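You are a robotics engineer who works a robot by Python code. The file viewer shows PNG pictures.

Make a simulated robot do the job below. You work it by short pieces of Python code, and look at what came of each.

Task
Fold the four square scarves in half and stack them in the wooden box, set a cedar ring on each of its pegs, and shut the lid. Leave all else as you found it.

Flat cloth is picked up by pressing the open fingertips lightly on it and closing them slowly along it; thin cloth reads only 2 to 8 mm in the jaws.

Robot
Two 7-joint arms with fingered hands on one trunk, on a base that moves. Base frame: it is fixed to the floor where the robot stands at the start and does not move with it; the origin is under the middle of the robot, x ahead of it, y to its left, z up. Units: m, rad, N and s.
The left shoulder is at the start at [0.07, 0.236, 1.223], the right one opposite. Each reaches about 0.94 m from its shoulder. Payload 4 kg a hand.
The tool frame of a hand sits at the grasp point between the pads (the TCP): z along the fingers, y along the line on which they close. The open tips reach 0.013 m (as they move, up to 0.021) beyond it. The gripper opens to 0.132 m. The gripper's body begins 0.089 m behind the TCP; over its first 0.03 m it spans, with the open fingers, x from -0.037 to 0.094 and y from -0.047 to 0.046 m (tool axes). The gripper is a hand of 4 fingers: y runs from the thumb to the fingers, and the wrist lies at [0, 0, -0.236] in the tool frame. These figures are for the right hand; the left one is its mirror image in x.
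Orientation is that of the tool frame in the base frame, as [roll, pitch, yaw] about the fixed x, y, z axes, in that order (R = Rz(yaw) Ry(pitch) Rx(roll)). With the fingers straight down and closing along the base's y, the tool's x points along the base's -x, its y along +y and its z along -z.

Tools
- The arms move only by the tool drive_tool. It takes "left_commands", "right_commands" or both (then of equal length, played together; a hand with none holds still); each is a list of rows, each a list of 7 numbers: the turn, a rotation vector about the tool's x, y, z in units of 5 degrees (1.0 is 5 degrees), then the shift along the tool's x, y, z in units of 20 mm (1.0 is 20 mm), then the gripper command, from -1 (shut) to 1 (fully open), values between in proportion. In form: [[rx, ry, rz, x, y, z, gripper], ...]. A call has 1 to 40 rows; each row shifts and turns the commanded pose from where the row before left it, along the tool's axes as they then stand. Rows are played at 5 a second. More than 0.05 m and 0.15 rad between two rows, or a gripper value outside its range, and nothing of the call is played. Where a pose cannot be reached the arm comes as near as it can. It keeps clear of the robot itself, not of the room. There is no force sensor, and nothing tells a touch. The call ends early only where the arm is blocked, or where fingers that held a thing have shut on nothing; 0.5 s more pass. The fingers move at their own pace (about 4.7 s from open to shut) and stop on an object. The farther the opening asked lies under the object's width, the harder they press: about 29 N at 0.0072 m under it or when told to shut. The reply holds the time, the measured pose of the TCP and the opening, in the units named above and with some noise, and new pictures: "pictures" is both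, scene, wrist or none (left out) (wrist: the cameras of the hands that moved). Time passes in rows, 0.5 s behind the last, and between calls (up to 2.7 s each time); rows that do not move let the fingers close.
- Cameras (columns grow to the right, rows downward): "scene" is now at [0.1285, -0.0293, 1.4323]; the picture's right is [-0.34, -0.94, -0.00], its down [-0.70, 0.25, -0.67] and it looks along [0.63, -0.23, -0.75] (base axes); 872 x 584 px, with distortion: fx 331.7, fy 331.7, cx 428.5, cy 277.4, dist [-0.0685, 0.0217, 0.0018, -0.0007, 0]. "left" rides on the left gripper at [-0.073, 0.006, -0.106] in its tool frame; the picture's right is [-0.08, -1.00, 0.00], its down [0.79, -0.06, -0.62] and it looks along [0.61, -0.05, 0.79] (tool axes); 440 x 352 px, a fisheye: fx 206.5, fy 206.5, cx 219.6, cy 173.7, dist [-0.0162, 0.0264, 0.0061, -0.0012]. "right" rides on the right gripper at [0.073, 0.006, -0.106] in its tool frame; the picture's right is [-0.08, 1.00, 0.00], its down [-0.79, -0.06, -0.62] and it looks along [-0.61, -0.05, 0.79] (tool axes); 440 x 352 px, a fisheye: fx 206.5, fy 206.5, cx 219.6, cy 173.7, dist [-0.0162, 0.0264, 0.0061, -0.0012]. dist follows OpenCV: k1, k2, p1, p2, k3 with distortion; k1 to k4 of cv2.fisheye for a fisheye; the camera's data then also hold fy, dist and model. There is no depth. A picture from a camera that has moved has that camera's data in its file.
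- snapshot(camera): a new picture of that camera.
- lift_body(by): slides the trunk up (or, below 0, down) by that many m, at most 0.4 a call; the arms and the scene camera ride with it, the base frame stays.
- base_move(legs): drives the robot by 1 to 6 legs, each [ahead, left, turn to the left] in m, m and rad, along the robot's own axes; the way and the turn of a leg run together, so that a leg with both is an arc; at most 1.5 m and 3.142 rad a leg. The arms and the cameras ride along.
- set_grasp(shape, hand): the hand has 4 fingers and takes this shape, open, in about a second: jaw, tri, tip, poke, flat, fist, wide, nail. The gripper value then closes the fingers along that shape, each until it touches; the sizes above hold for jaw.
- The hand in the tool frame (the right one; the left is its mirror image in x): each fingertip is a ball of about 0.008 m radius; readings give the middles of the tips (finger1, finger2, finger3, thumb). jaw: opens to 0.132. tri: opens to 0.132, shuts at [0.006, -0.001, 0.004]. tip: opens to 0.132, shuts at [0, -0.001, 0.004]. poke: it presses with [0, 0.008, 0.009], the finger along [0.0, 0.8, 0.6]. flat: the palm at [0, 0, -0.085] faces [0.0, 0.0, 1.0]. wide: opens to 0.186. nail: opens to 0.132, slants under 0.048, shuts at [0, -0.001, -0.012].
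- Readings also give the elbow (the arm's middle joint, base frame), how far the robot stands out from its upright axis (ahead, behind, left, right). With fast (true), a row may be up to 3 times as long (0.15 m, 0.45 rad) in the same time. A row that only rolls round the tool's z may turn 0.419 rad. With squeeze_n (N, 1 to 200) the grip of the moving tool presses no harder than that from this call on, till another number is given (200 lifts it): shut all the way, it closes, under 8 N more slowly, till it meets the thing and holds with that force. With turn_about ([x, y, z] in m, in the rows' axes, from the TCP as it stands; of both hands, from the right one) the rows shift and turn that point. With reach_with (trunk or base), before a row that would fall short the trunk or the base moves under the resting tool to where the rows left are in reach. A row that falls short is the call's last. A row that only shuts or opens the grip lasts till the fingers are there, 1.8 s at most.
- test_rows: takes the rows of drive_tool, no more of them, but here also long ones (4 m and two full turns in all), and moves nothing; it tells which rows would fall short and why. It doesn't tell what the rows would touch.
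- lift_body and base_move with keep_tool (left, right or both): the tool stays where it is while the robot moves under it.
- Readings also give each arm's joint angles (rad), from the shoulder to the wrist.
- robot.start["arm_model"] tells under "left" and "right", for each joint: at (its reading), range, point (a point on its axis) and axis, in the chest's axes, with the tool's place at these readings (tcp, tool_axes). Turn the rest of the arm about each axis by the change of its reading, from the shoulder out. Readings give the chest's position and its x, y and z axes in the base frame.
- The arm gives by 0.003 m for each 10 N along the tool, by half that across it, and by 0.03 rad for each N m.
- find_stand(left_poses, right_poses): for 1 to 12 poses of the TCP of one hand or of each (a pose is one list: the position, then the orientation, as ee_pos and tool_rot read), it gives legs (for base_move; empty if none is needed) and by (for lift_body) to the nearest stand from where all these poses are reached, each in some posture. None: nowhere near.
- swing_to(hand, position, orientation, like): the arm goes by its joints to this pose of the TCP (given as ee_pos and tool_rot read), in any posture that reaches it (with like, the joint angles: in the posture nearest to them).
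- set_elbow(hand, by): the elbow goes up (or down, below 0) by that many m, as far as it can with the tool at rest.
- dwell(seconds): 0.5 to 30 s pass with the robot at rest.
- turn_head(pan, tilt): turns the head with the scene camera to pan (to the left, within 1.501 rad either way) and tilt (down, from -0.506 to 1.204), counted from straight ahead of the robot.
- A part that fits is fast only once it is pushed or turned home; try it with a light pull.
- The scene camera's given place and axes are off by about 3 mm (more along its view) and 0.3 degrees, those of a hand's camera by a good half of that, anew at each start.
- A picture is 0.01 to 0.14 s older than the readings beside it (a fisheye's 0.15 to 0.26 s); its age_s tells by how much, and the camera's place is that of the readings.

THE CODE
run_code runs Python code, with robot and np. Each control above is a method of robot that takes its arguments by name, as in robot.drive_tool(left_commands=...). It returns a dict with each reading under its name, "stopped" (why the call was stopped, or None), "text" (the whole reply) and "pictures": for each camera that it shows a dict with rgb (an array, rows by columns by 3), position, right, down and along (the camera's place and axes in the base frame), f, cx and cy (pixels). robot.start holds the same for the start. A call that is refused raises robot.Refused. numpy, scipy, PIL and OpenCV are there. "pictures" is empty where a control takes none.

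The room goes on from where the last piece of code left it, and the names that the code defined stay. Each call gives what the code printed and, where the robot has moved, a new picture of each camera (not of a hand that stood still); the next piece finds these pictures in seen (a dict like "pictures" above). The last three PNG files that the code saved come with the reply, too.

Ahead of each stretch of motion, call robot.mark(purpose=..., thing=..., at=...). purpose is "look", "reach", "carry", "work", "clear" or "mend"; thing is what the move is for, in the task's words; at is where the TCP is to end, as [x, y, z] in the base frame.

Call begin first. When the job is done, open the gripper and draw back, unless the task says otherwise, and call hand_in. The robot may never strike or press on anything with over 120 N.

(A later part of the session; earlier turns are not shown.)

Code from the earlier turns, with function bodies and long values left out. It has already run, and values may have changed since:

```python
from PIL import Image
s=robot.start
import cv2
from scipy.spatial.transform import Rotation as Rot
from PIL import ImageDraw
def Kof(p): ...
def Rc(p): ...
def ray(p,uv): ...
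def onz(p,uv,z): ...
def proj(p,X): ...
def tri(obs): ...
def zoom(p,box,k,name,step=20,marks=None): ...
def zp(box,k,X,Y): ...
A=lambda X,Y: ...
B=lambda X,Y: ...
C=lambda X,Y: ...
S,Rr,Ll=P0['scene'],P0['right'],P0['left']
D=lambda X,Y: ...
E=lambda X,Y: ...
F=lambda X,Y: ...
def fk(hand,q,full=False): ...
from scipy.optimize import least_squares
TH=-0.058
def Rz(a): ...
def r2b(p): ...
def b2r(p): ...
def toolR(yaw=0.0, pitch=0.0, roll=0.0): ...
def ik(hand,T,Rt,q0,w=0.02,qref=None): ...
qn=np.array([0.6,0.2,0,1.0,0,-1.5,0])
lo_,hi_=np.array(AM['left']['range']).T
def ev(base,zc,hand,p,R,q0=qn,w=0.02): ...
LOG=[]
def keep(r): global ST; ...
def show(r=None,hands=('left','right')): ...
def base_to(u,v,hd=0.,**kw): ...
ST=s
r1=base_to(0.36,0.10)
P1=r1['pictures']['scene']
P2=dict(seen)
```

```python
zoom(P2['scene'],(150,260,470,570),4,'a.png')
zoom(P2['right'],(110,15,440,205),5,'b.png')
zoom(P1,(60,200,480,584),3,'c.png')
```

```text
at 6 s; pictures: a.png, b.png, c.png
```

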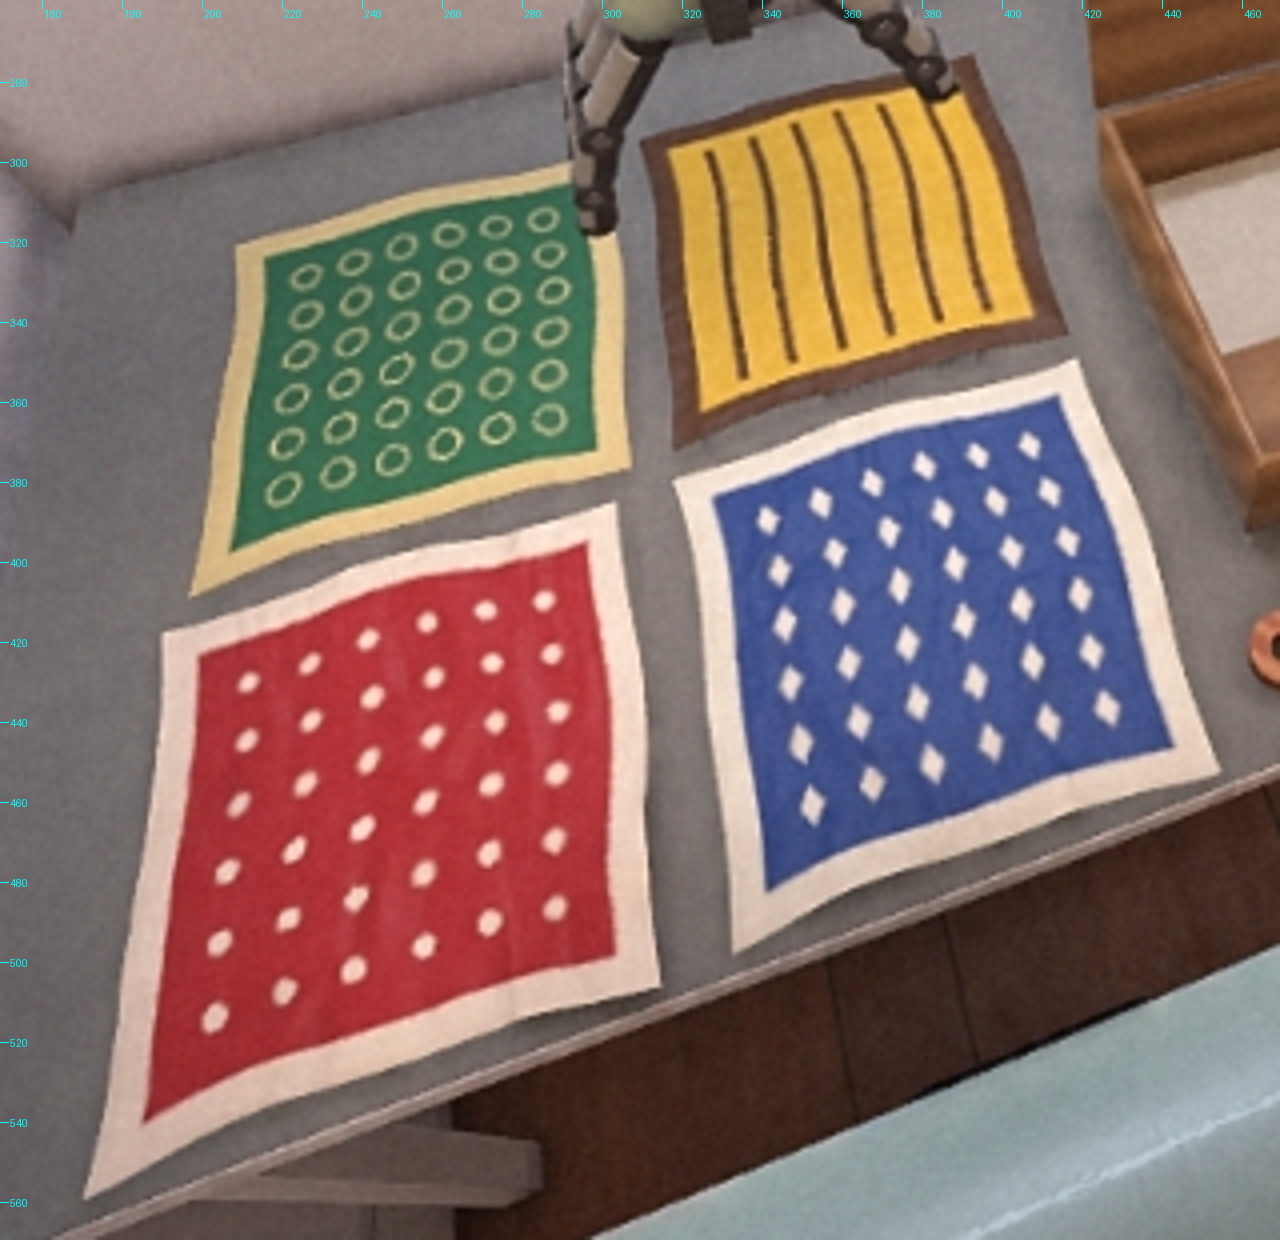

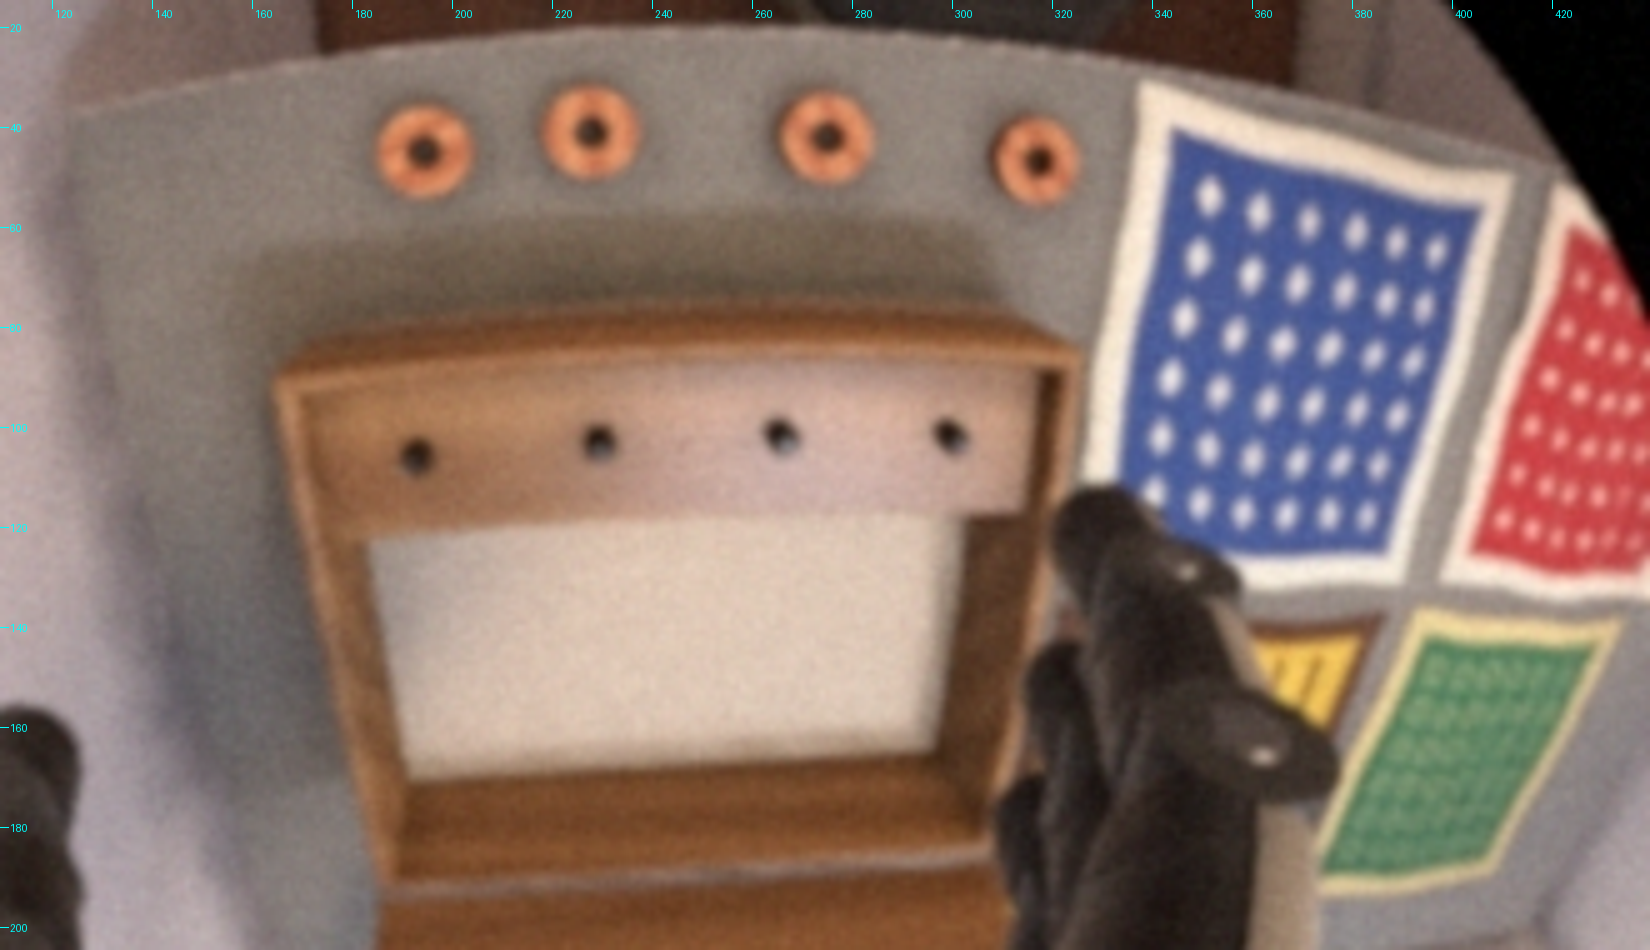

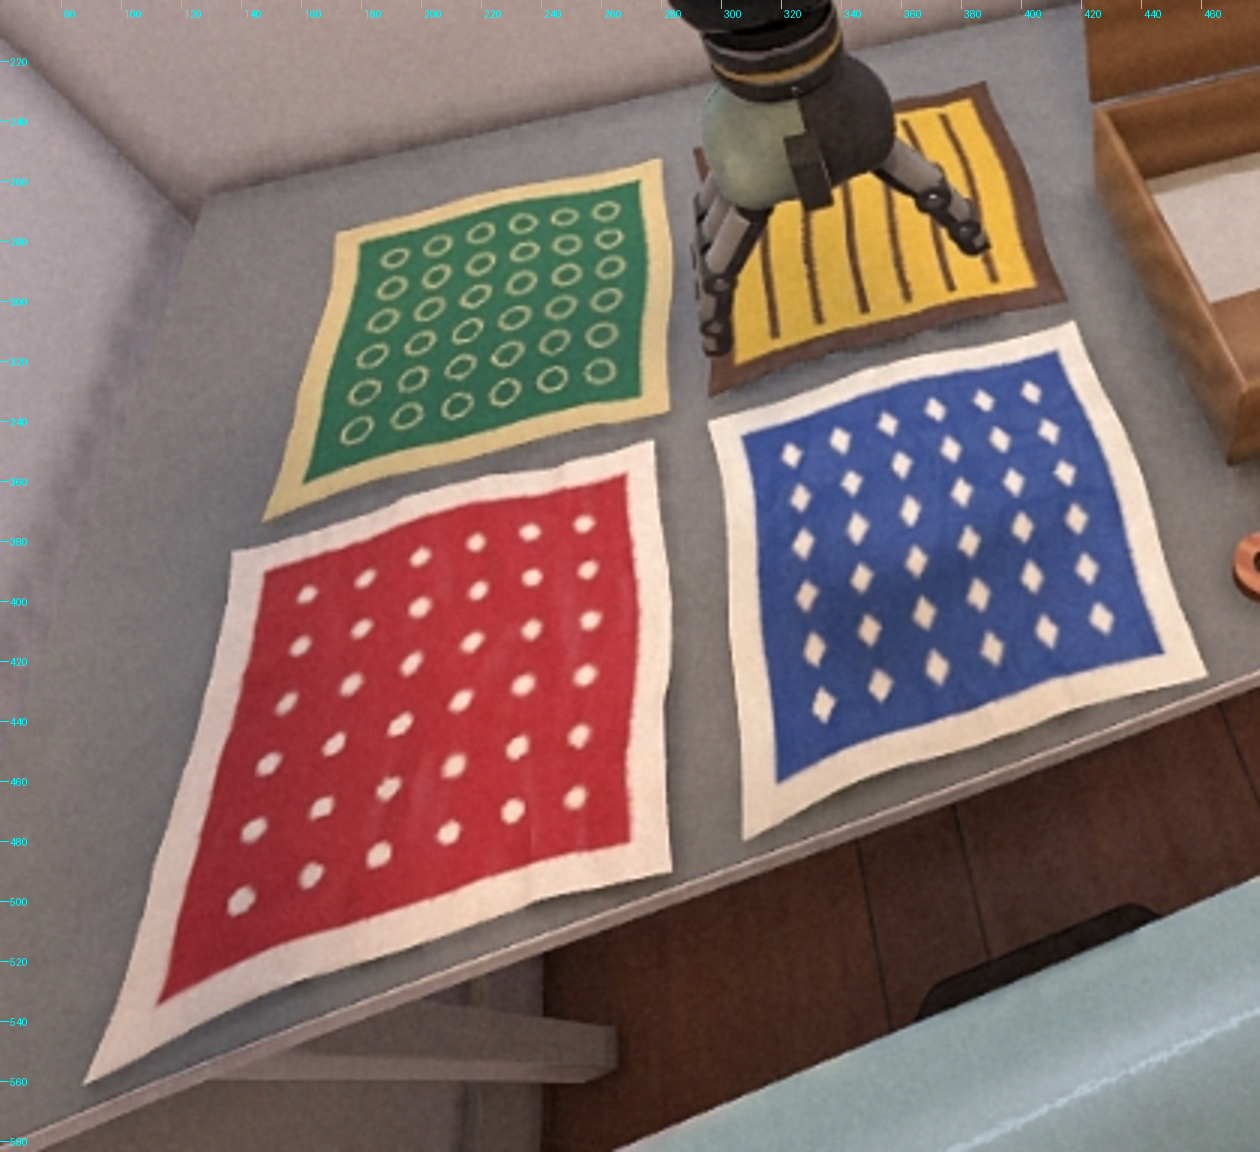

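```python
V={}  # view name -> (camera, picture, stand)
OBS=[]
def addview(n,cam,p,stand): V[n]=(cam,p,stand)
def addobs(view,box,k,d):
    for name,(X,Y) in d.items(): OBS.append((view,name,np.array(zp(box,k,X,Y))))
addview('S0','scene',S,0);addview('R0','right',Rr,0);addview('L0','left',Ll,0)
addview('S1','scene',P1,1);addview('S2','scene',P2['scene'],1);addview('L2','left',P2['left'],1);addview('R2','right',P2['right'],1)
addobs('S0',(340,30),5,dict(r1=(296,1206),r2=(500,1167),r3=(696,1130),r4=(825,1099),bNR=(199,1321),bFR=(124,964),yNR=(118,944),yFR=(69,708),FLb=(282,1117),FRb=(858,1002),FLt=(272,982),FRt=(888,868),BRt=(690,624),BLt=(171,703),flBR=(668,752),lidL=(90,162),lidR=(706,111),tabL=(354,86),tabR=(458,76),shR=(805,821),p1=(351,930),p2=(492,904),p3=(629,879),p4=(762,857)))
addobs('S0',(50,160),4,dict(rNL=(254,771),rNR=(776,657),rFR=(817,337),rFL=(399,411),gNL=(430,391),gNR=(837,314),gFR=(864,106),gFL=(524,165),bNL=(846,640),bFL=(873,322),yNL=(880,302)))
addobs('R0',(140,160),5,dict(r4=(470,265),r3=(640,257),FRb=(336,355),FRt=(331,522),bNL=(1452,128)))
addobs('L0',(200,0),6,dict(r2=(1158,132),bNR=(518,52)))
addobs('S2',(400,150),5,dict(r1=(356,1359),r2=(558,1290),r3=(750,1222),r4=(871,1165),bFR=(97,998),yNR=(85,968),FLb=(310,1215),FLt=(323,1138),FRt=(926,919),BRt=(644,552),BLt=(124,692),flBR=(610,659),lidL=(78,226),lidR=(710,98),tabL=(355,123),tabR=(466,100),shR=(803,820),p1=(380,1029),p2=(522,982),p3=(655,935),p4=(783,890)))
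addobs('S2',(150,260),4,dict(rNL=(84,1199),rNR=(661,986),rFR=(615,503),rFL=(163,634),gNL=(190,597),gNR=(631,467),gFL=(236,246),bNL=(734,954),bNR=(1220,772),bFL=(674,481),yNL=(674,451),yFL=(640,141),yFR=(973,55)))
addobs('S1',(380,130),4,dict(r1=(409,1029),r2=(605,967),r3=(789,905),r4=(903,856),bFR=(152,708),bNR=(330,1181),yNR=(142,682),yFR=(34,388),FLb=(359,898),FRb=(886,724),FLt=(378,802),FRt=(953,613),BRt=(665,312),BLt=(180,425),flBR=(628,424),p1=(430,714),p2=(566,672),p3=(693,633),tFR=(1197,853)))
addobs('S1',(60,200),3,dict(rNL=(83,1085),rNR=(672,871),rFR=(653,440),rFL=(232,552),gNL=(262,521),gNR=(670,410),gFL=(336,234),gFR=(661,158),bNL=(744,840),bFL=(709,422),yNL=(709,396),yFL=(694,150)))
addobs('L2',(150,0),5,dict(r1=(691,700),r2=(853,728),r3=(991,754),r4=(1076,765),bFR=(685,259),bNR=(565,754),bNL=(78,713),bFL=(80,196),yNR=(696,214),yNL=(89,150),FLb=(736,566),FLt=(806,645),FRt=(1268,738),BLt=(959,17),flBR=(1327,262),shR=(1292,590),p1=(912,557),p2=(1038,587),p3=(1144,616),p4=(1233,642),tFR=(1195,832)))
addobs('R2',(110,15),5,dict(r1=(1039,161),r2=(828,137),r3=(592,132),r4=(425,151),bNR=(1140,81),bNL=(1514,175),bFL=(1403,583),rFR=(1440,580),FLt=(1082,349),FRt=(274,381),flBR=(407,780),flBL=(933,750),shL=(1022,513),p1=(950,436),p2=(781,436),p3=(600,443),p4=(418,456),gNR=(1417,608),gNL=(1624,620),gFL=(1495,868)))
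CAL={c:np.zeros(6) for c in ('scene','left','right')}
def corr(p,c,off=None):
    q=dict(p); R=Rc(p); q['position']=np.array(p['position'])+c[3:]@R
    R=Rot.from_rotvec(c[:3]).as_matrix()@R
    if off is not None:
        M=Rz(off[2]); q['position']=M@(q['position']-[.4,0,0])+[.4+off[0],off[1],0]; R=R@M.T
    q['right'],q['down'],q['along']=R; return q
def bundle(ref=1,verbose=True):
    names=sorted({n for v,n,uv in OBS if sum(1 for o in OBS if o[1]==n)>1}); stands=sorted({v[2] for v in V.values()}-{ref})
    X0=np.array([tri([(V[v][1],uv) for v,m,uv in OBS if m==n])[0] for n in names])
    byv={v:[(names.index(n),uv) for vv,n,uv in OBS if vv==v and n in names] for v in V}; vs=[v for v in V if byv[v]]
    cams=['scene','left','right']; ns=len(stands); nv=len(vs)
    def un(x): return x[:18].reshape(3,6),x[18:18+3*ns].reshape(-1,3),x[18+3*ns:18+3*ns+6*nv].reshape(-1,6),x[18+3*ns+6*nv:].reshape(-1,3)
    def f(x):
        c,o,e,X=un(x); res=[]
        for j,v in enumerate(vs):
            cam,p,st=V[v]; q=corr(p,c[cams.index(cam)]+e[j],None if st==ref else o[stands.index(st)])
            res.append(((proj(q,X[[i for i,_ in byv[v]]])-np.array([u for _,u in byv[v]]))/0.4).ravel())
            res.append(e[j]/(np.array([.001]*3+[.0007]*3) if cam=='scene' else np.array([.004]*3+[.0015]*3)))
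        res.append((c/np.array([[.005]*3+[.003,.003,.005],[.004]*3+[.003]*3,[.004]*3+[.003]*3])).ravel()); res.append((o/[.01,.01,.01]).ravel())
        return np.concatenate(res)
    r=least_squares(f,np.r_[np.zeros(18+3*ns+6*nv),X0.ravel()],loss='soft_l1',x_scale=0.003)
    c,o,e,X=un(r.x)
    if verbose: print('rms',np.sqrt(np.mean(r.fun**2)),'\n',c,'\n',dict(zip(stands,o)))
    for i,cam in enumerate(cams): CAL[cam]=c[i]
    return {n:b2r(x) for n,x in zip(names,X)},dict(zip(stands,o)),dict(zip(vs,e))
PT,OFF,EV=bundle()
for n,x in PT.items(): print(n,x)
```

```text
rms 0.5216481513820649 
 [[-0.0032 -0.0036 -0.0013  0.0021  0.0002 -0.0016]
 [-0.0019 -0.0012  0.003   0.0001 -0.     -0.0048]
 [-0.0044  0.0025  0.0006  0.0015 -0.0024  0.0016]] 
 {0: array([0.0005, 0.0002, 0.0006])}
BLt [ 1.0646 -0.1289  0.9007]
BRt [ 1.0648 -0.475   0.9008]
FLb [ 0.7802 -0.128   0.8055]
FLt [ 0.7798 -0.1283  0.8996]
FRb [ 0.7794 -0.4743  0.8045]
FRt [ 0.7803 -0.4737  0.901 ]
bFL [0.938  0.2147 0.8072]
bFR [ 0.9349 -0.0655  0.8073]
bNL [0.6565 0.2231 0.8045]
bNR [ 0.6529 -0.0563  0.8048]
flBR [ 1.0571 -0.467   0.8099]
gFL [1.2391 0.5106 0.8071]
gFR [1.237  0.2319 0.8077]
gNL [0.9631 0.5217 0.8031]
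gNR [0.9587 0.2413 0.8052]
lidL [ 1.1178 -0.1276  1.1859]
lidR [ 1.119  -0.4757  1.1867]
p1 [ 0.828  -0.1818  0.884 ]
p2 [ 0.8276 -0.2616  0.8848]
p3 [ 0.8274 -0.3412  0.8855]
p4 [ 0.8269 -0.421   0.8858]
r1 [ 0.702  -0.1178  0.8175]
r2 [ 0.6974 -0.2252  0.8178]
r3 [ 0.6936 -0.3342  0.8183]
r4 [ 0.6959 -0.4103  0.8188]
rFL [0.9389 0.5319 0.8104]
rFR [0.9356 0.2541 0.8064]
rNL [0.6577 0.5424 0.8049]
rNR [0.6541 0.2623 0.8051]
shR [ 0.8668 -0.4668  0.8755]
tFR [ 0.6443 -0.5892  0.7989]
tabL [ 1.1225 -0.2711  1.2095]
tabR [ 1.1213 -0.3295  1.2112]
yFL [1.2472 0.2037 0.7995]
yFR [ 1.2364 -0.0754  0.8105]
yNL [0.9602 0.2117 0.8069]
yNR [ 0.9572 -0.0664  0.8053]
at 6 s; pictures: none, as the robot has not moved
```

```python
def chest(r=None):
    r=r or ST; return np.array(r['chest position']),np.array(r['chest axes']).T
def ikroom(h,p,R,q0=qn,w=0.02):
    c,Cx=chest(); return ik(h,Cx.T@(r2b(p)-c),Cx.T@Rz(TH)@R,np.array(q0,float),w)
def fkroom(h,q):
    c,Cx=chest(); T,Rt,pts,_=fk(h,q,True); return b2r(c+Cx@T),Rz(TH).T@Cx@Rt,b2r(c+pts@Cx.T)
pre={'left':np.array([0.797,0.189,0.97]),'right':np.array([0.794,-0.031,0.97])}
QP={}
for h in pre:
    q,e,er=ikroom(h,pre[h],toolR(-0.012)); QP[h]=q; print(h,q,e,er)
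    q0=np.array(ST[h+'_joint angles'])
    for a in np.linspace(0,1,9):
        T,Rt,pts=fkroom(h,q0+a*(q-q0)); print('  ',T.round(3),'elbow',pts[3].round(3),'wrist',pts[5].round(3),'z',Rt[:,2].round(2))
```

```text
left [ 0.0656 -0.0248 -0.3796  1.9404  0.0032 -1.9871  0.3621] 0.0029064320542987916 0.0231752673223331
   [0.871 0.09  1.195] elbow [0.743 0.345 1.57 ] wrist [0.872 0.091 1.431] z [-0.01 -0.01 -1.  ]
   [ 0.845 -0.034  1.155] elbow [0.768 0.337 1.494] wrist [0.833 0.039 1.38 ] z [ 0.05 -0.31 -0.95]
   [ 0.821 -0.143  1.172] elbow [0.775 0.331 1.415] wrist [0.795 0.002 1.356] z [ 0.11 -0.61 -0.78]
   [ 0.828 -0.205  1.223] elbow [0.764 0.326 1.336] wrist [ 0.769 -0.016  1.353] z [ 0.25 -0.8  -0.55]
   [ 0.875 -0.201  1.264] elbow [0.735 0.322 1.262] wrist [ 0.763 -0.013  1.355] z [ 0.47 -0.8  -0.38]
   [ 0.935 -0.134  1.253] elbow [0.69  0.319 1.195] wrist [0.775 0.012 1.348] z [ 0.68 -0.62 -0.4 ]
   [ 0.963 -0.026  1.178] elbow [0.63  0.317 1.141] wrist [0.794 0.056 1.321] z [ 0.71 -0.35 -0.61]
   [0.918 0.091 1.066] elbow [0.558 0.316 1.101] wrist [0.805 0.117 1.271] z [ 0.48 -0.11 -0.87]
   [0.797 0.189 0.967] elbow [0.478 0.315 1.079] wrist [0.792 0.191 1.203] z [ 0.02 -0.01 -1.  ]
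right [ 0.016  -0.0032 -0.2763  2.      0.0027 -1.9871  0.2895] 0.0035297194059885437 0.028997934622735068
   [ 0.756 -0.357  1.215] elbow [ 0.482 -0.439  1.587] wrist [ 0.753 -0.358  1.451] z [ 0.01  0.   -1.  ]
   [ 0.82  -0.347  1.161] elbow [ 0.47  -0.473  1.503] wrist [ 0.754 -0.367  1.387] z [ 0.28  0.09 -0.96]
   [ 0.879 -0.331  1.124] elbow [ 0.46  -0.483  1.414] wrist [ 0.756 -0.357  1.324] z [ 0.52  0.11 -0.85]
   [ 0.922 -0.317  1.097] elbow [ 0.453 -0.469  1.324] wrist [ 0.759 -0.328  1.268] z [ 0.69  0.05 -0.73]
   [ 0.942 -0.302  1.068] elbow [ 0.45  -0.433  1.242] wrist [ 0.765 -0.284  1.223] z [ 0.75 -0.08 -0.66]
   [ 0.936 -0.277  1.03 ] elbow [ 0.45  -0.375  1.171] wrist [ 0.771 -0.228  1.192] z [ 0.7  -0.2  -0.69]
   [ 0.906 -0.226  0.99 ] elbow [ 0.453 -0.302  1.118] wrist [ 0.778 -0.165  1.178] z [ 0.54 -0.26 -0.8 ]
   [ 0.857 -0.142  0.961] elbow [ 0.458 -0.217  1.085] wrist [ 0.783 -0.098  1.182] z [ 0.31 -0.19 -0.93]
   [ 0.794 -0.031  0.966] elbow [ 0.464 -0.126  1.077] wrist [ 0.788 -0.033  1.203] z [ 0.03  0.01 -1.  ]
at 6 s; pictures: none, as the robot has not moved
```

```python
def eul(Rroom): return Rot.from_matrix(Rz(TH)@Rroom).as_euler('xyz').tolist()
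pre={'left':np.array([0.825,0.192,1.0]),'right':np.array([0.822,-0.034,1.0])}
for h in pre:
    q,e,er=ikroom(h,pre[h],toolR(-0.012,0.22)); QP[h]=q; print(h,q,e,er)
    q0=np.array(ST[h+'_joint angles'])
    print([fkroom(h,q0+a*(q-q0))[0].round(2).tolist() for a in np.linspace(0,1,9)])
robot.mark(purpose='reach',thing='blue scarf',at=r2b([0.797,0.189,0.82]).tolist())
keep(robot.swing_to(hand='left',position=r2b(pre['left']).tolist(),orientation=eul(toolR(-0.012,0.22)),like=QP['left'].tolist())); show()
```

```text
left [ 0.1003  0.0934 -0.4867  2.0435  0.0913 -1.8936  0.3926] 2.2631468263429392e-05 0.00010983851420310867
[[0.87, 0.09, 1.19], [0.84, -0.03, 1.15], [0.82, -0.13, 1.17], [0.82, -0.19, 1.21], [0.86, -0.19, 1.26], [0.92, -0.13, 1.26], [0.95, -0.03, 1.2], [0.92, 0.09, 1.1], [0.83, 0.19, 1.0]]
right [ 0.0386  0.1064 -0.3701  2.099   0.091  -1.8939  0.312 ] 2.2721668499106967e-05 9.306052167100927e-05
[[0.76, -0.36, 1.21], [0.82, -0.34, 1.16], [0.87, -0.32, 1.13], [0.92, -0.3, 1.1], [0.94, -0.28, 1.08], [0.94, -0.25, 1.06], [0.92, -0.21, 1.03], [0.88, -0.13, 1.0], [0.82, -0.03, 1.0]]
t 10.6 stopped None base room [0.3528 0.0962] hd 0.001 chest z 1.4235 out [0.56, 0.29, 0.32, 0.62]
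  left pos [0.8258 0.1914 0.9995] z [ 0.218 -0.005 -0.976] y [ 0.976 -0.013  0.218] gap 0.1319 elbow [0.485 0.353 1.081] q [0.094, 0.089, -0.478, 2.049, 0.08, -1.892, 0.393]
  right pos [ 0.7582 -0.3582  1.2126] z [ 0.007  0.004 -1.   ] y [-0.004  1.     0.004] gap 0.1319 elbow [ 0.481 -0.439  1.587] q [-0.133, 2.068, 0.094, 2.07, -1.262, 0.4, 0.621]
at 11 s; pictures: scene, left
```

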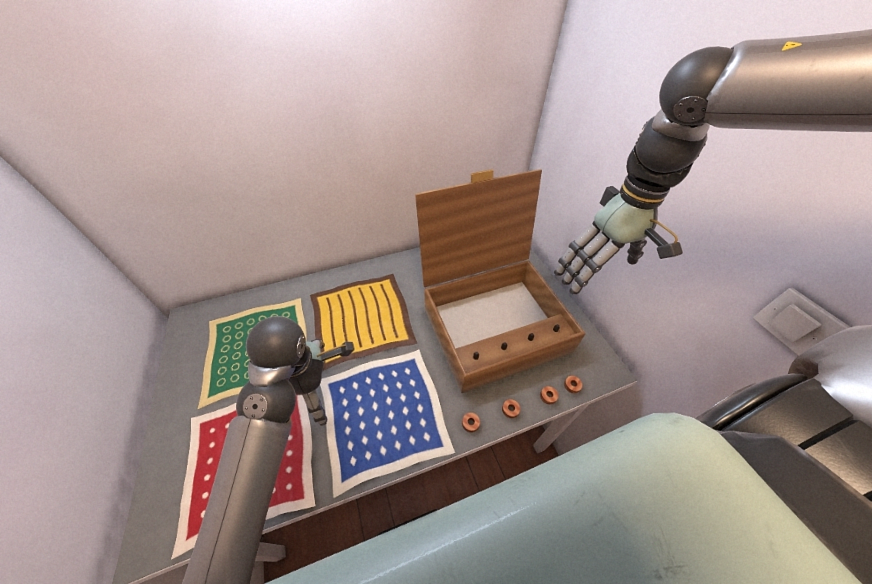

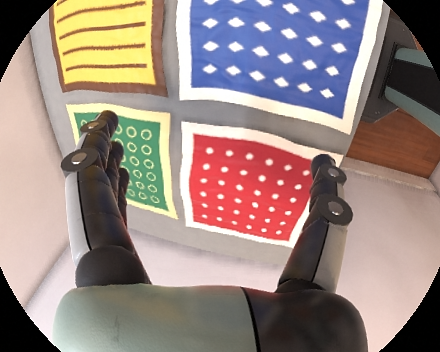

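```python
P3=dict(seen)
robot.mark(purpose='reach',thing='blue scarf',at=r2b([0.794,-0.031,0.82]).tolist())
keep(robot.swing_to(hand='right',position=r2b(pre['right']).tolist(),orientation=eul(toolR(-0.012,0.22)),like=QP['right'].tolist())); show()
```

```text
t 16.0 stopped None base room [0.3528 0.0962] hd 0.001 chest z 1.423 out [0.56, 0.29, 0.32, 0.33]
  left pos [0.8262 0.1917 0.999 ] z [ 0.218 -0.005 -0.976] y [ 0.976 -0.015  0.218] gap 0.1319 elbow [0.486 0.353 1.08 ] q [0.098, 0.089, -0.482, 2.047, 0.08, -1.894, 0.394]
  right pos [ 0.8223 -0.0344  1.    ] z [ 0.22  -0.006 -0.976] y [ 0.975 -0.015  0.22 ] gap 0.1319 elbow [ 0.468 -0.16   1.078] q [0.035, 0.103, -0.363, 2.107, 0.068, -1.895, 0.328]
at 16 s; pictures: scene, right
```

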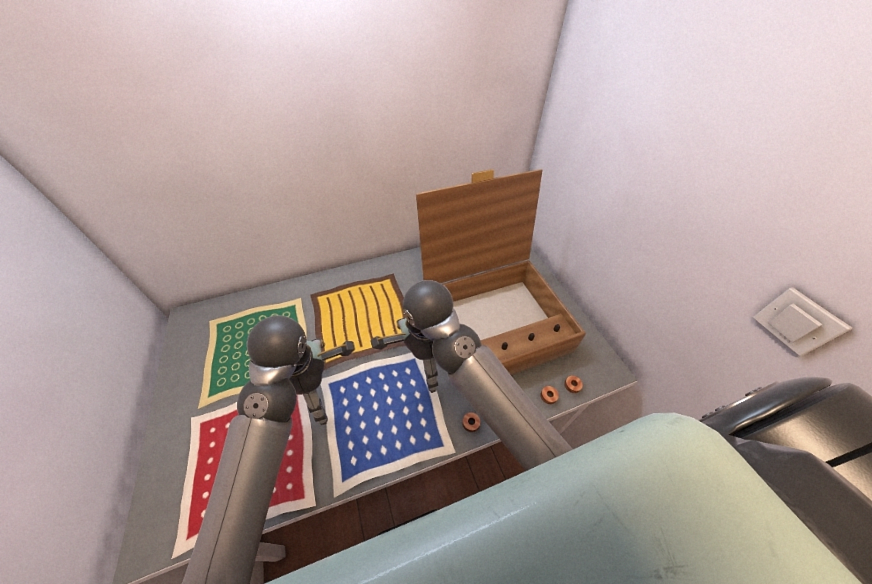

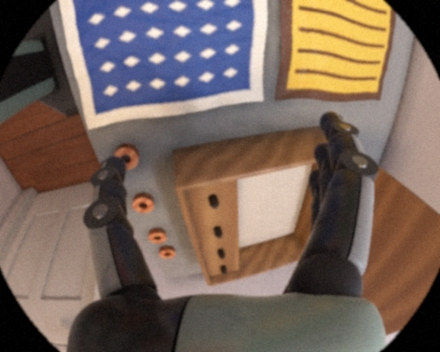

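```python
P4=dict(seen)
def cam(p,c): return corr(p,CAL[c])
def ortho(p,z,ur,vr,res=0.0005,name=None,marks=None,grid=0.05):
    us=np.arange(ur[1],ur[0],-res); vs=np.arange(vr[1],vr[0],-res)
    U,Vv=np.meshgrid(us,vs,indexing='ij'); X=np.c_[U.ravel(),Vv.ravel(),np.full(U.size,z)]@Rz(TH).T
    c=(X-p['position'])@Rc(p).T
    if p['model']=='fisheye': uv=proj(p,X)
    else:
        x=c[:,0]/c[:,2];y=c[:,1]/c[:,2];r2=x*x+y*y;k1,k2,p1,p2,k3=p['dist'];g=1+k1*r2+k2*r2*r2
        uv=np.c_[p['f']*(x*g+2*p1*x*y+p2*(r2+2*x*x))+p['cx'],p['f']*(y*g+p1*(r2+2*y*y)+2*p2*x*y)+p['cy']]
    uv=uv.astype(np.float32).reshape(*U.shape,2)
    out=cv2.remap(p['rgb'],uv[...,0],uv[...,1],cv2.INTER_CUBIC)
    if name:
        im=Image.fromarray(out); d=ImageDraw.Draw(im)
        for u in np.arange(np.ceil(ur[0]/grid)*grid,ur[1],grid):
            Y=(ur[1]-u)/res; d.text((2,Y-5),'%.2f'%u,fill=(0,255,255))
            for v in np.arange(np.ceil(vr[0]/grid)*grid,vr[1],grid):
                X_=(vr[1]-v)/res; d.point([(X_,Y),(X_+1,Y),(X_-1,Y),(X_,Y+1),(X_,Y-1)],fill=(0,255,255))
        for v in np.arange(np.ceil(vr[0]/grid)*grid,vr[1],grid): d.text(((vr[1]-v)/res-10,2),'%.2f'%v,fill=(0,255,255))
        for m in (marks if marks is not None else []):
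            X_=(vr[1]-m[1])/res;Y=(ur[1]-m[0])/res; d.line([(X_-6,Y),(X_+6,Y)],fill=(0,255,0)); d.line([(X_,Y-6),(X_,Y+6)],fill=(0,255,0))
        im.save(name)
    return out
ortho(cam(P1,'scene'),0.806,(0.62,1.28),(-0.12,0.58),0.0006,'a.png')
ortho(cam(P2['scene'],'scene'),0.806,(0.62,1.28),(-0.12,0.58),0.0006,'b.png')
def meas(h,r=None):
    r=r or ST; return b2r(r[h+'_ee_pos']),Rz(TH).T@Rot.from_euler('xyz',r[h+'_tool_rot']).as_matrix()
CMD={h:(pre[h].copy(),toolR(-0.012,0.22),1.0) for h in pre}
def g_of(gap): return float(np.clip(gap/0.066-1,-1,1))
def rows_of(start,path):
    p,R=start[:2]; rows=[]
    for (p1,R1,g) in path:
        rows.append([*(Rot.from_matrix(R.T@R1).as_rotvec()/np.radians(5)).tolist(),*(R.T@(np.array(p1)-p)/0.02).tolist(),float(g)]); p,R=np.array(p1,float),R1
    return rows
def seg(a,p1,R1,g1,n,ease=True,gl=False):
    p0,R0,g0=a; R1=R0 if R1 is None else R1; g1=g0 if g1 is None else g1; w=Rot.from_matrix(R0.T@R1).as_rotvec(); out=[]
    for i in range(1,n+1):
        t=i/n; s_=(0.5*t+0.5*(3*t*t-2*t**3)) if ease else t
        out.append((p0+(np.array(p1,float)-p0)*s_,R0@Rot.from_rotvec(w*s_).as_matrix(),g0+(g1-g0)*t if gl else g1))
    return out
def test(**paths):
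    print(robot.test_rows(**{h+'_commands':rows_of(CMD[h],p) for h,p in paths.items()})['text'])
def play(pictures='both',kw={},**paths):
    r=keep(robot.drive_tool(**{h+'_commands':rows_of(CMD[h],p) for h,p in paths.items()},pictures=pictures,**kw))
    for h,p in paths.items():
        CMD[h]=p[-1]; m=meas(h); print(h,'meas-cmd',((m[0]-p[-1][0])*1000).round(1),'rot',Rot.from_matrix(m[1]@p[-1][1].T).as_rotvec().round(3))
    if r['stopped']: print('STOPPED',r['stopped'])
    return r
pl=seg(CMD['left'],[0.797,0.189,0.84],toolR(-0.012),g_of(0.045),16); pr=seg(CMD['right'],[0.794,-0.031,0.84],toolR(-0.012),g_of(0.045),16)
test(left=pl,right=pr); print(r2b(pl[-1][0]),r2b(pr[-1][0]))
```

```text
every row is in reach
left fingertips at the last pose, as now bent (base frame): [[0.879, 0.114, 0.835], [0.881, 0.137, 0.835], [0.882, 0.16, 0.835], [0.731, 0.148, 0.836]]
right fingertips at the last pose, as now bent (base frame): [[0.866, -0.059, 0.835], [0.865, -0.082, 0.835], [0.863, -0.105, 0.835], [0.716, -0.072, 0.836]]
[0.8066 0.1425 0.84  ] [ 0.7909 -0.077   0.84  ]
at 16 s; pictures: scene, a.png, b.png
```

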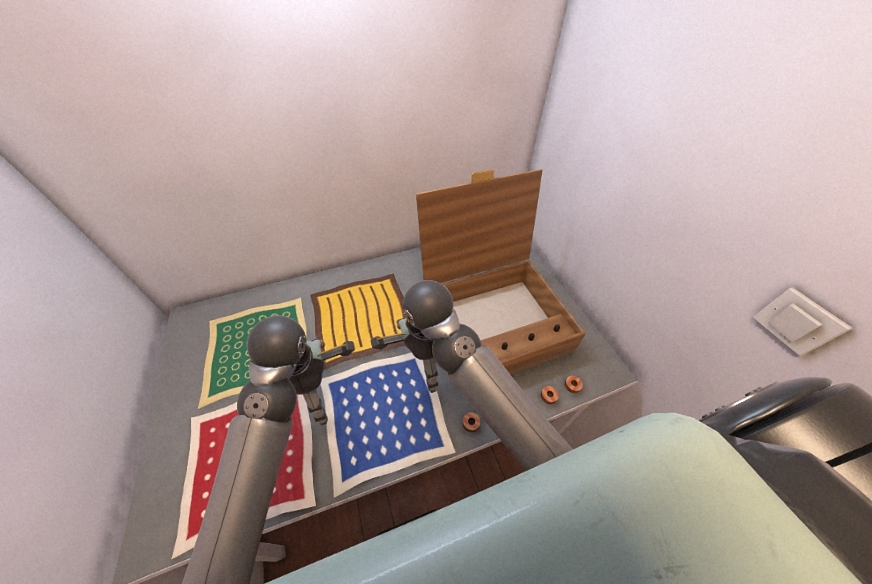

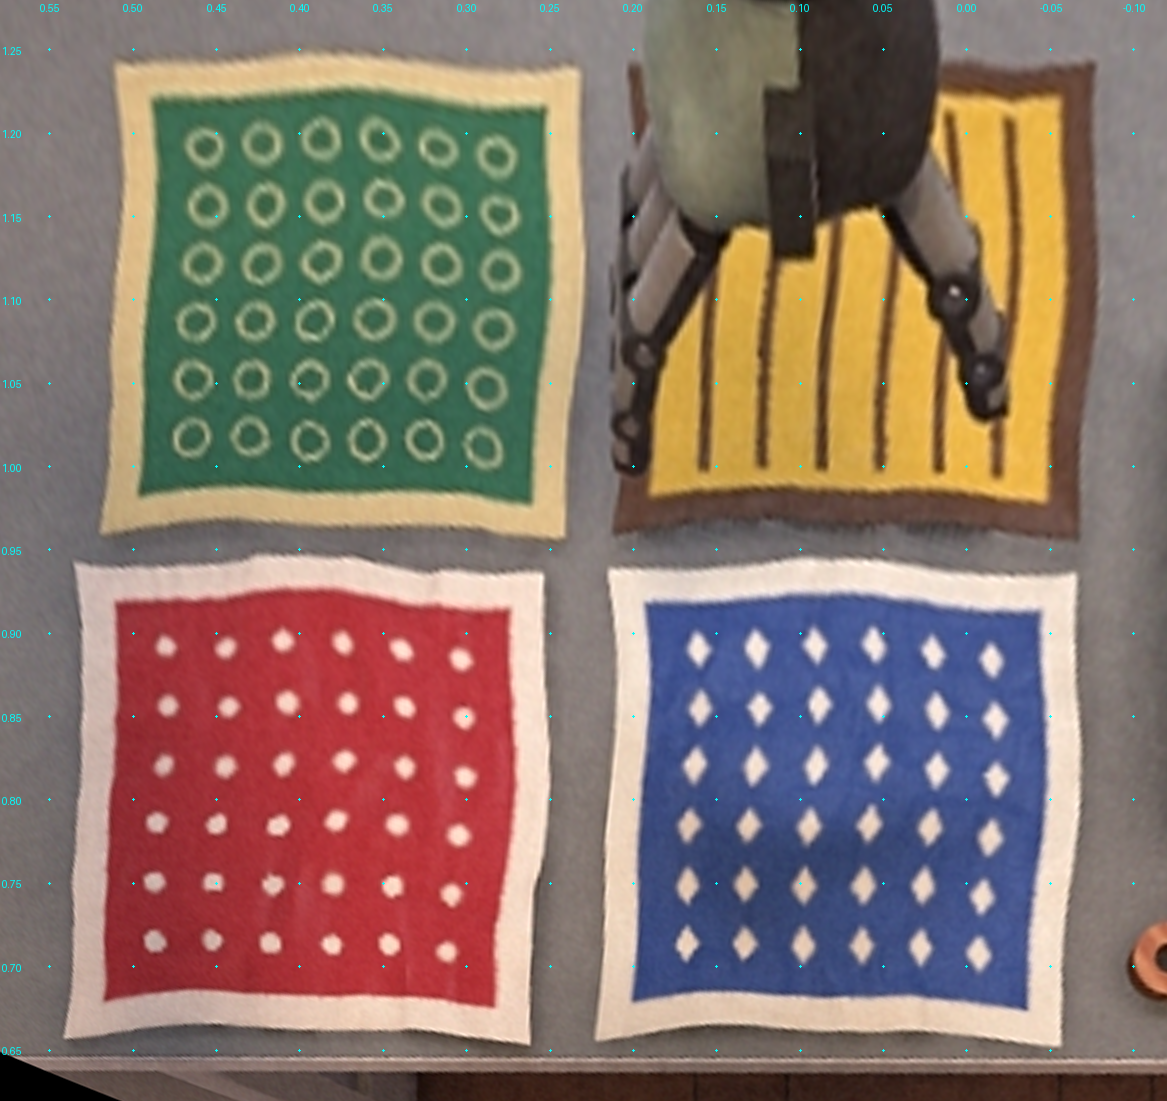

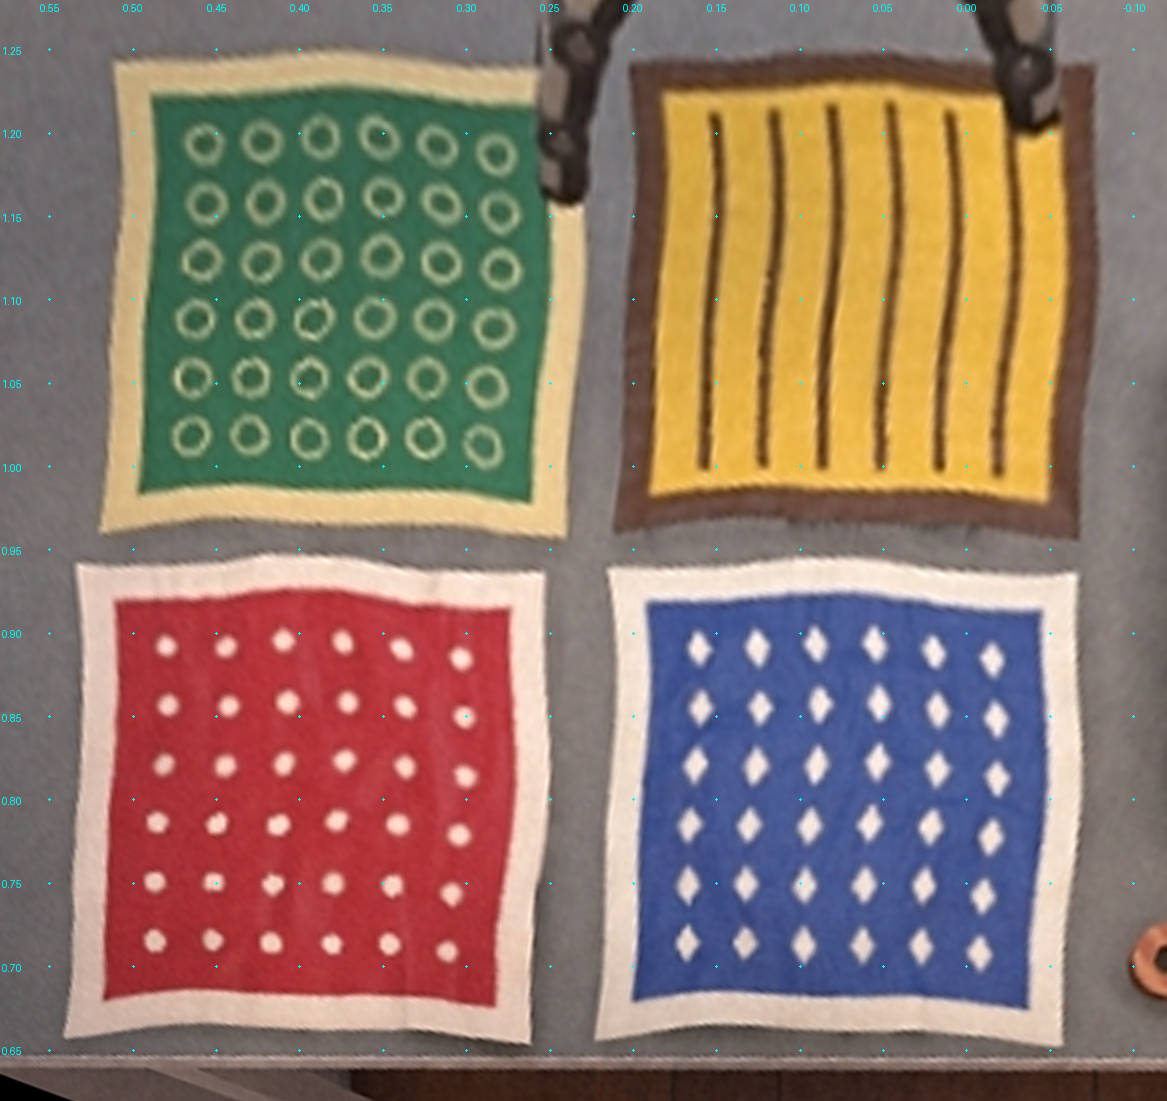

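```python
Ry0=toolR(-0.025)
pl=seg(CMD['left'],[0.801,0.184,0.836],Ry0,g_of(0.045),16); pr=seg(CMD['right'],[0.795,-0.036,0.836],Ry0,g_of(0.045),16)
r=play(left=pl,right=pr); show(); print(r['left_fingertips'],r['right_fingertips'])
```

```text
left meas-cmd [ 0.5 -0.7  0.1] rot [ 0.002 -0.006 -0.003]
right meas-cmd [-0.4  0.6 -0.4] rot [ 0.002 -0.004  0.003]
t 19.7 stopped None base room [0.3528 0.0962] hd 0.001 chest z 1.423 out [0.52, 0.29, 0.3, 0.3]
  left pos [0.8015 0.1833 0.8361] z [ 0.006  0.002 -1.   ] y [ 1.    -0.028  0.006] gap 0.0446 elbow [0.466 0.321 1.077] q [0.035, -0.005, -0.417, 1.614, 0.079, -1.642, 0.305]
  right pos [ 0.7946 -0.0354  0.8356] z [ 0.004  0.002 -1.   ] y [ 1.    -0.022  0.004] gap 0.0453 elbow [ 0.445 -0.133  1.075] q [-0.035, 0.017, -0.284, 1.691, 0.077, -1.648, 0.234]
[[-0.0224, 0.0303, 0.0053], [0.0, 0.0295, 0.0044], [0.023, 0.0302, 0.0047], [0.0003, -0.0316, 0.0034]] [[0.0222, 0.0298, 0.0052], [-0.0003, 0.0305, 0.006], [-0.0233, 0.0299, 0.0052], [-0.0003, -0.0325, 0.0026]]
at 20 s; pictures: scene, right, left
```

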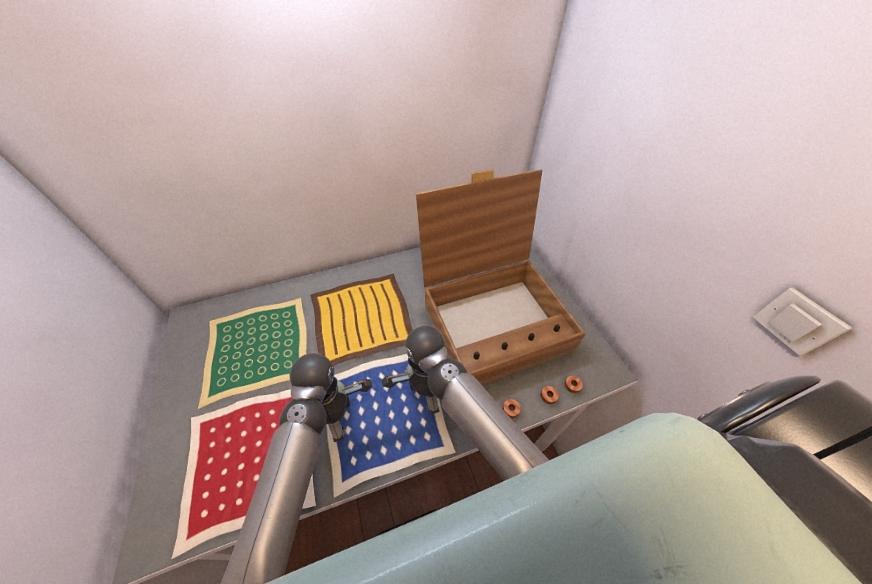

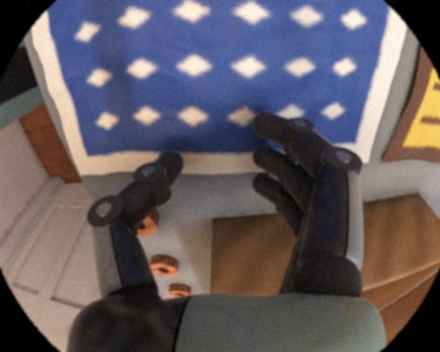

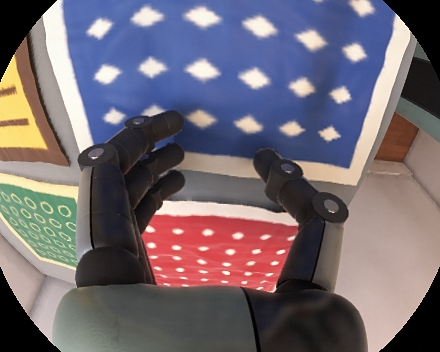

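```python
P5=dict(seen)
from scipy import ndimage as ndi
def blobs_white(img,amin,amax,thr=150):
    m=img[...,0].astype(int)>thr; m&=img[...,1]>thr-20
    lab,n=ndi.label(m); out=[]
    for i,sl in enumerate(ndi.find_objects(lab)):
        a=(lab[sl]==i+1).sum()
        if amin<a<amax: 
            c=ndi.center_of_mass(lab[sl]==i+1); out.append((c[1]+sl[1].start,c[0]+sl[0].start))
    return np.array(out)
def pattern(p,ur,vr,z=0.806,amin=150,amax=1500,thr=150):
    o=ortho(p,z,ur,vr,0.0005); b=blobs_white(o,amin,amax,thr); return np.c_[ur[1]-b[:,1]*.0005,vr[1]-b[:,0]*.0005]
DIA=pattern(cam(P2['scene'],'scene'),(0.66,0.94),(-0.06,0.21)); print(len(DIA))
def simfit(a,b):
    # b ~ s*R*(a-ma)+mb
    ma,mb=a.mean(0),b.mean(0); za=(a-ma)@[1,1j]; zb=(b-mb)@[1,1j]; k=(np.conj(za)@zb)/(np.conj(za)@za); return abs(k),np.angle(k),mb-ma,np.abs(zb-k*za).max()
for h,vr in (('left',(0.06,0.21)),('right',(-0.06,0.10))):
    p=cam(P5[h],h); d=pattern(p,(0.66,0.94),vr,thr=165)
    i=np.linalg.norm(d[:,None]-DIA[None],axis=2).argmin(1); ok=np.linalg.norm(d-DIA[i],axis=1)<0.008
    sc,an,sh,e=simfit(d[ok],DIA[i][ok]); H=p['position'][2]-0.806
    print(h,ok.sum(),'scale',sc,'ang',an,'shift',sh,'err',e,'plane z in arm frame',p['position'][2]-H*sc)
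    ortho(p,0.806,(0.62,0.98),(-0.12,0.26),0.0005,h+'.png',marks=DIA)
```

```text
36
left 19 scale 1.0145725031802553 ang -0.005927843607826773 shift [ 0.004  -0.0023] err 0.0023686346776855337 plane z in arm frame 0.8039679303727237
right 17 scale 1.0269239411306825 ang 0.009898667089873268 shift [-0.0016 -0.0005] err 0.001076442324615514 plane z in arm frame 0.8024002391258189
at 20 s; pictures: left.png, right.png
```

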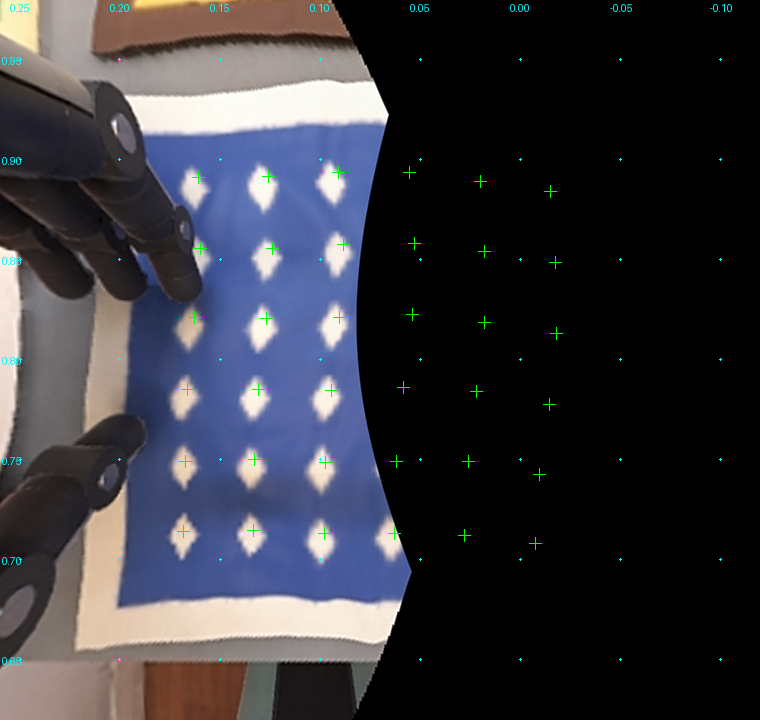

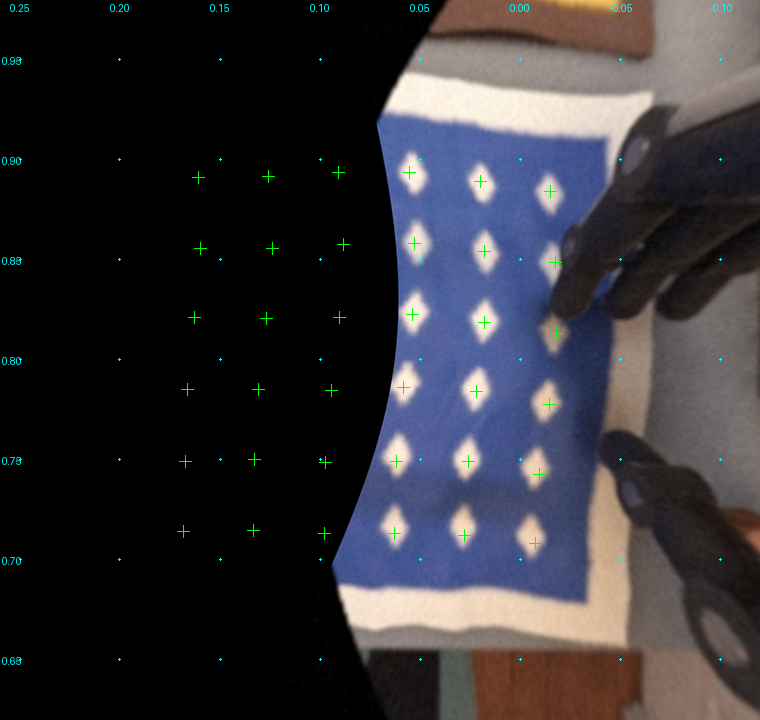

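```python
pl=seg(CMD['left'],[0.798,0.185,0.8145],None,None,5); pr=seg(CMD['right'],[0.796,-0.036,0.8135],None,None,5)
r=play(left=pl,right=pr); show(); print(r['left_fingertips'],r['right_fingertips'])
```

```text
left meas-cmd [0.5 0.1 0.4] rot [ 0.002 -0.007 -0.003]
right meas-cmd [ 0.5 -0.1  2.3] rot [ 0.002 -0.011  0.001]
t 21.9 stopped None base room [0.3528 0.0962] hd 0.001 chest z 1.4228 out [0.51, 0.29, 0.3, 0.3]
  left pos [0.7985 0.1851 0.8149] z [ 0.007  0.002 -1.   ] y [ 1.    -0.028  0.007] gap 0.0446 elbow [0.463 0.321 1.077] q [0.028, -0.007, -0.412, 1.562, 0.079, -1.581, 0.302]
  right pos [ 0.7965 -0.0361  0.8158] z [ 0.011  0.002 -1.   ] y [ 1.    -0.024  0.011] gap 0.0441 elbow [ 0.446 -0.13   1.075] q [-0.033, 0.012, -0.279, 1.632, 0.077, -1.585, 0.23]
[[-0.0224, 0.0303, 0.0053], [0.0, 0.0295, 0.0044], [0.023, 0.0302, 0.0047], [0.0003, -0.0316, 0.0034]] [[0.0222, 0.0298, 0.0052], [-0.0003, 0.0305, 0.006], [-0.0233, 0.0299, 0.0052], [-0.0003, -0.0325, 0.0026]]
at 22 s; pictures: scene, right, left
```

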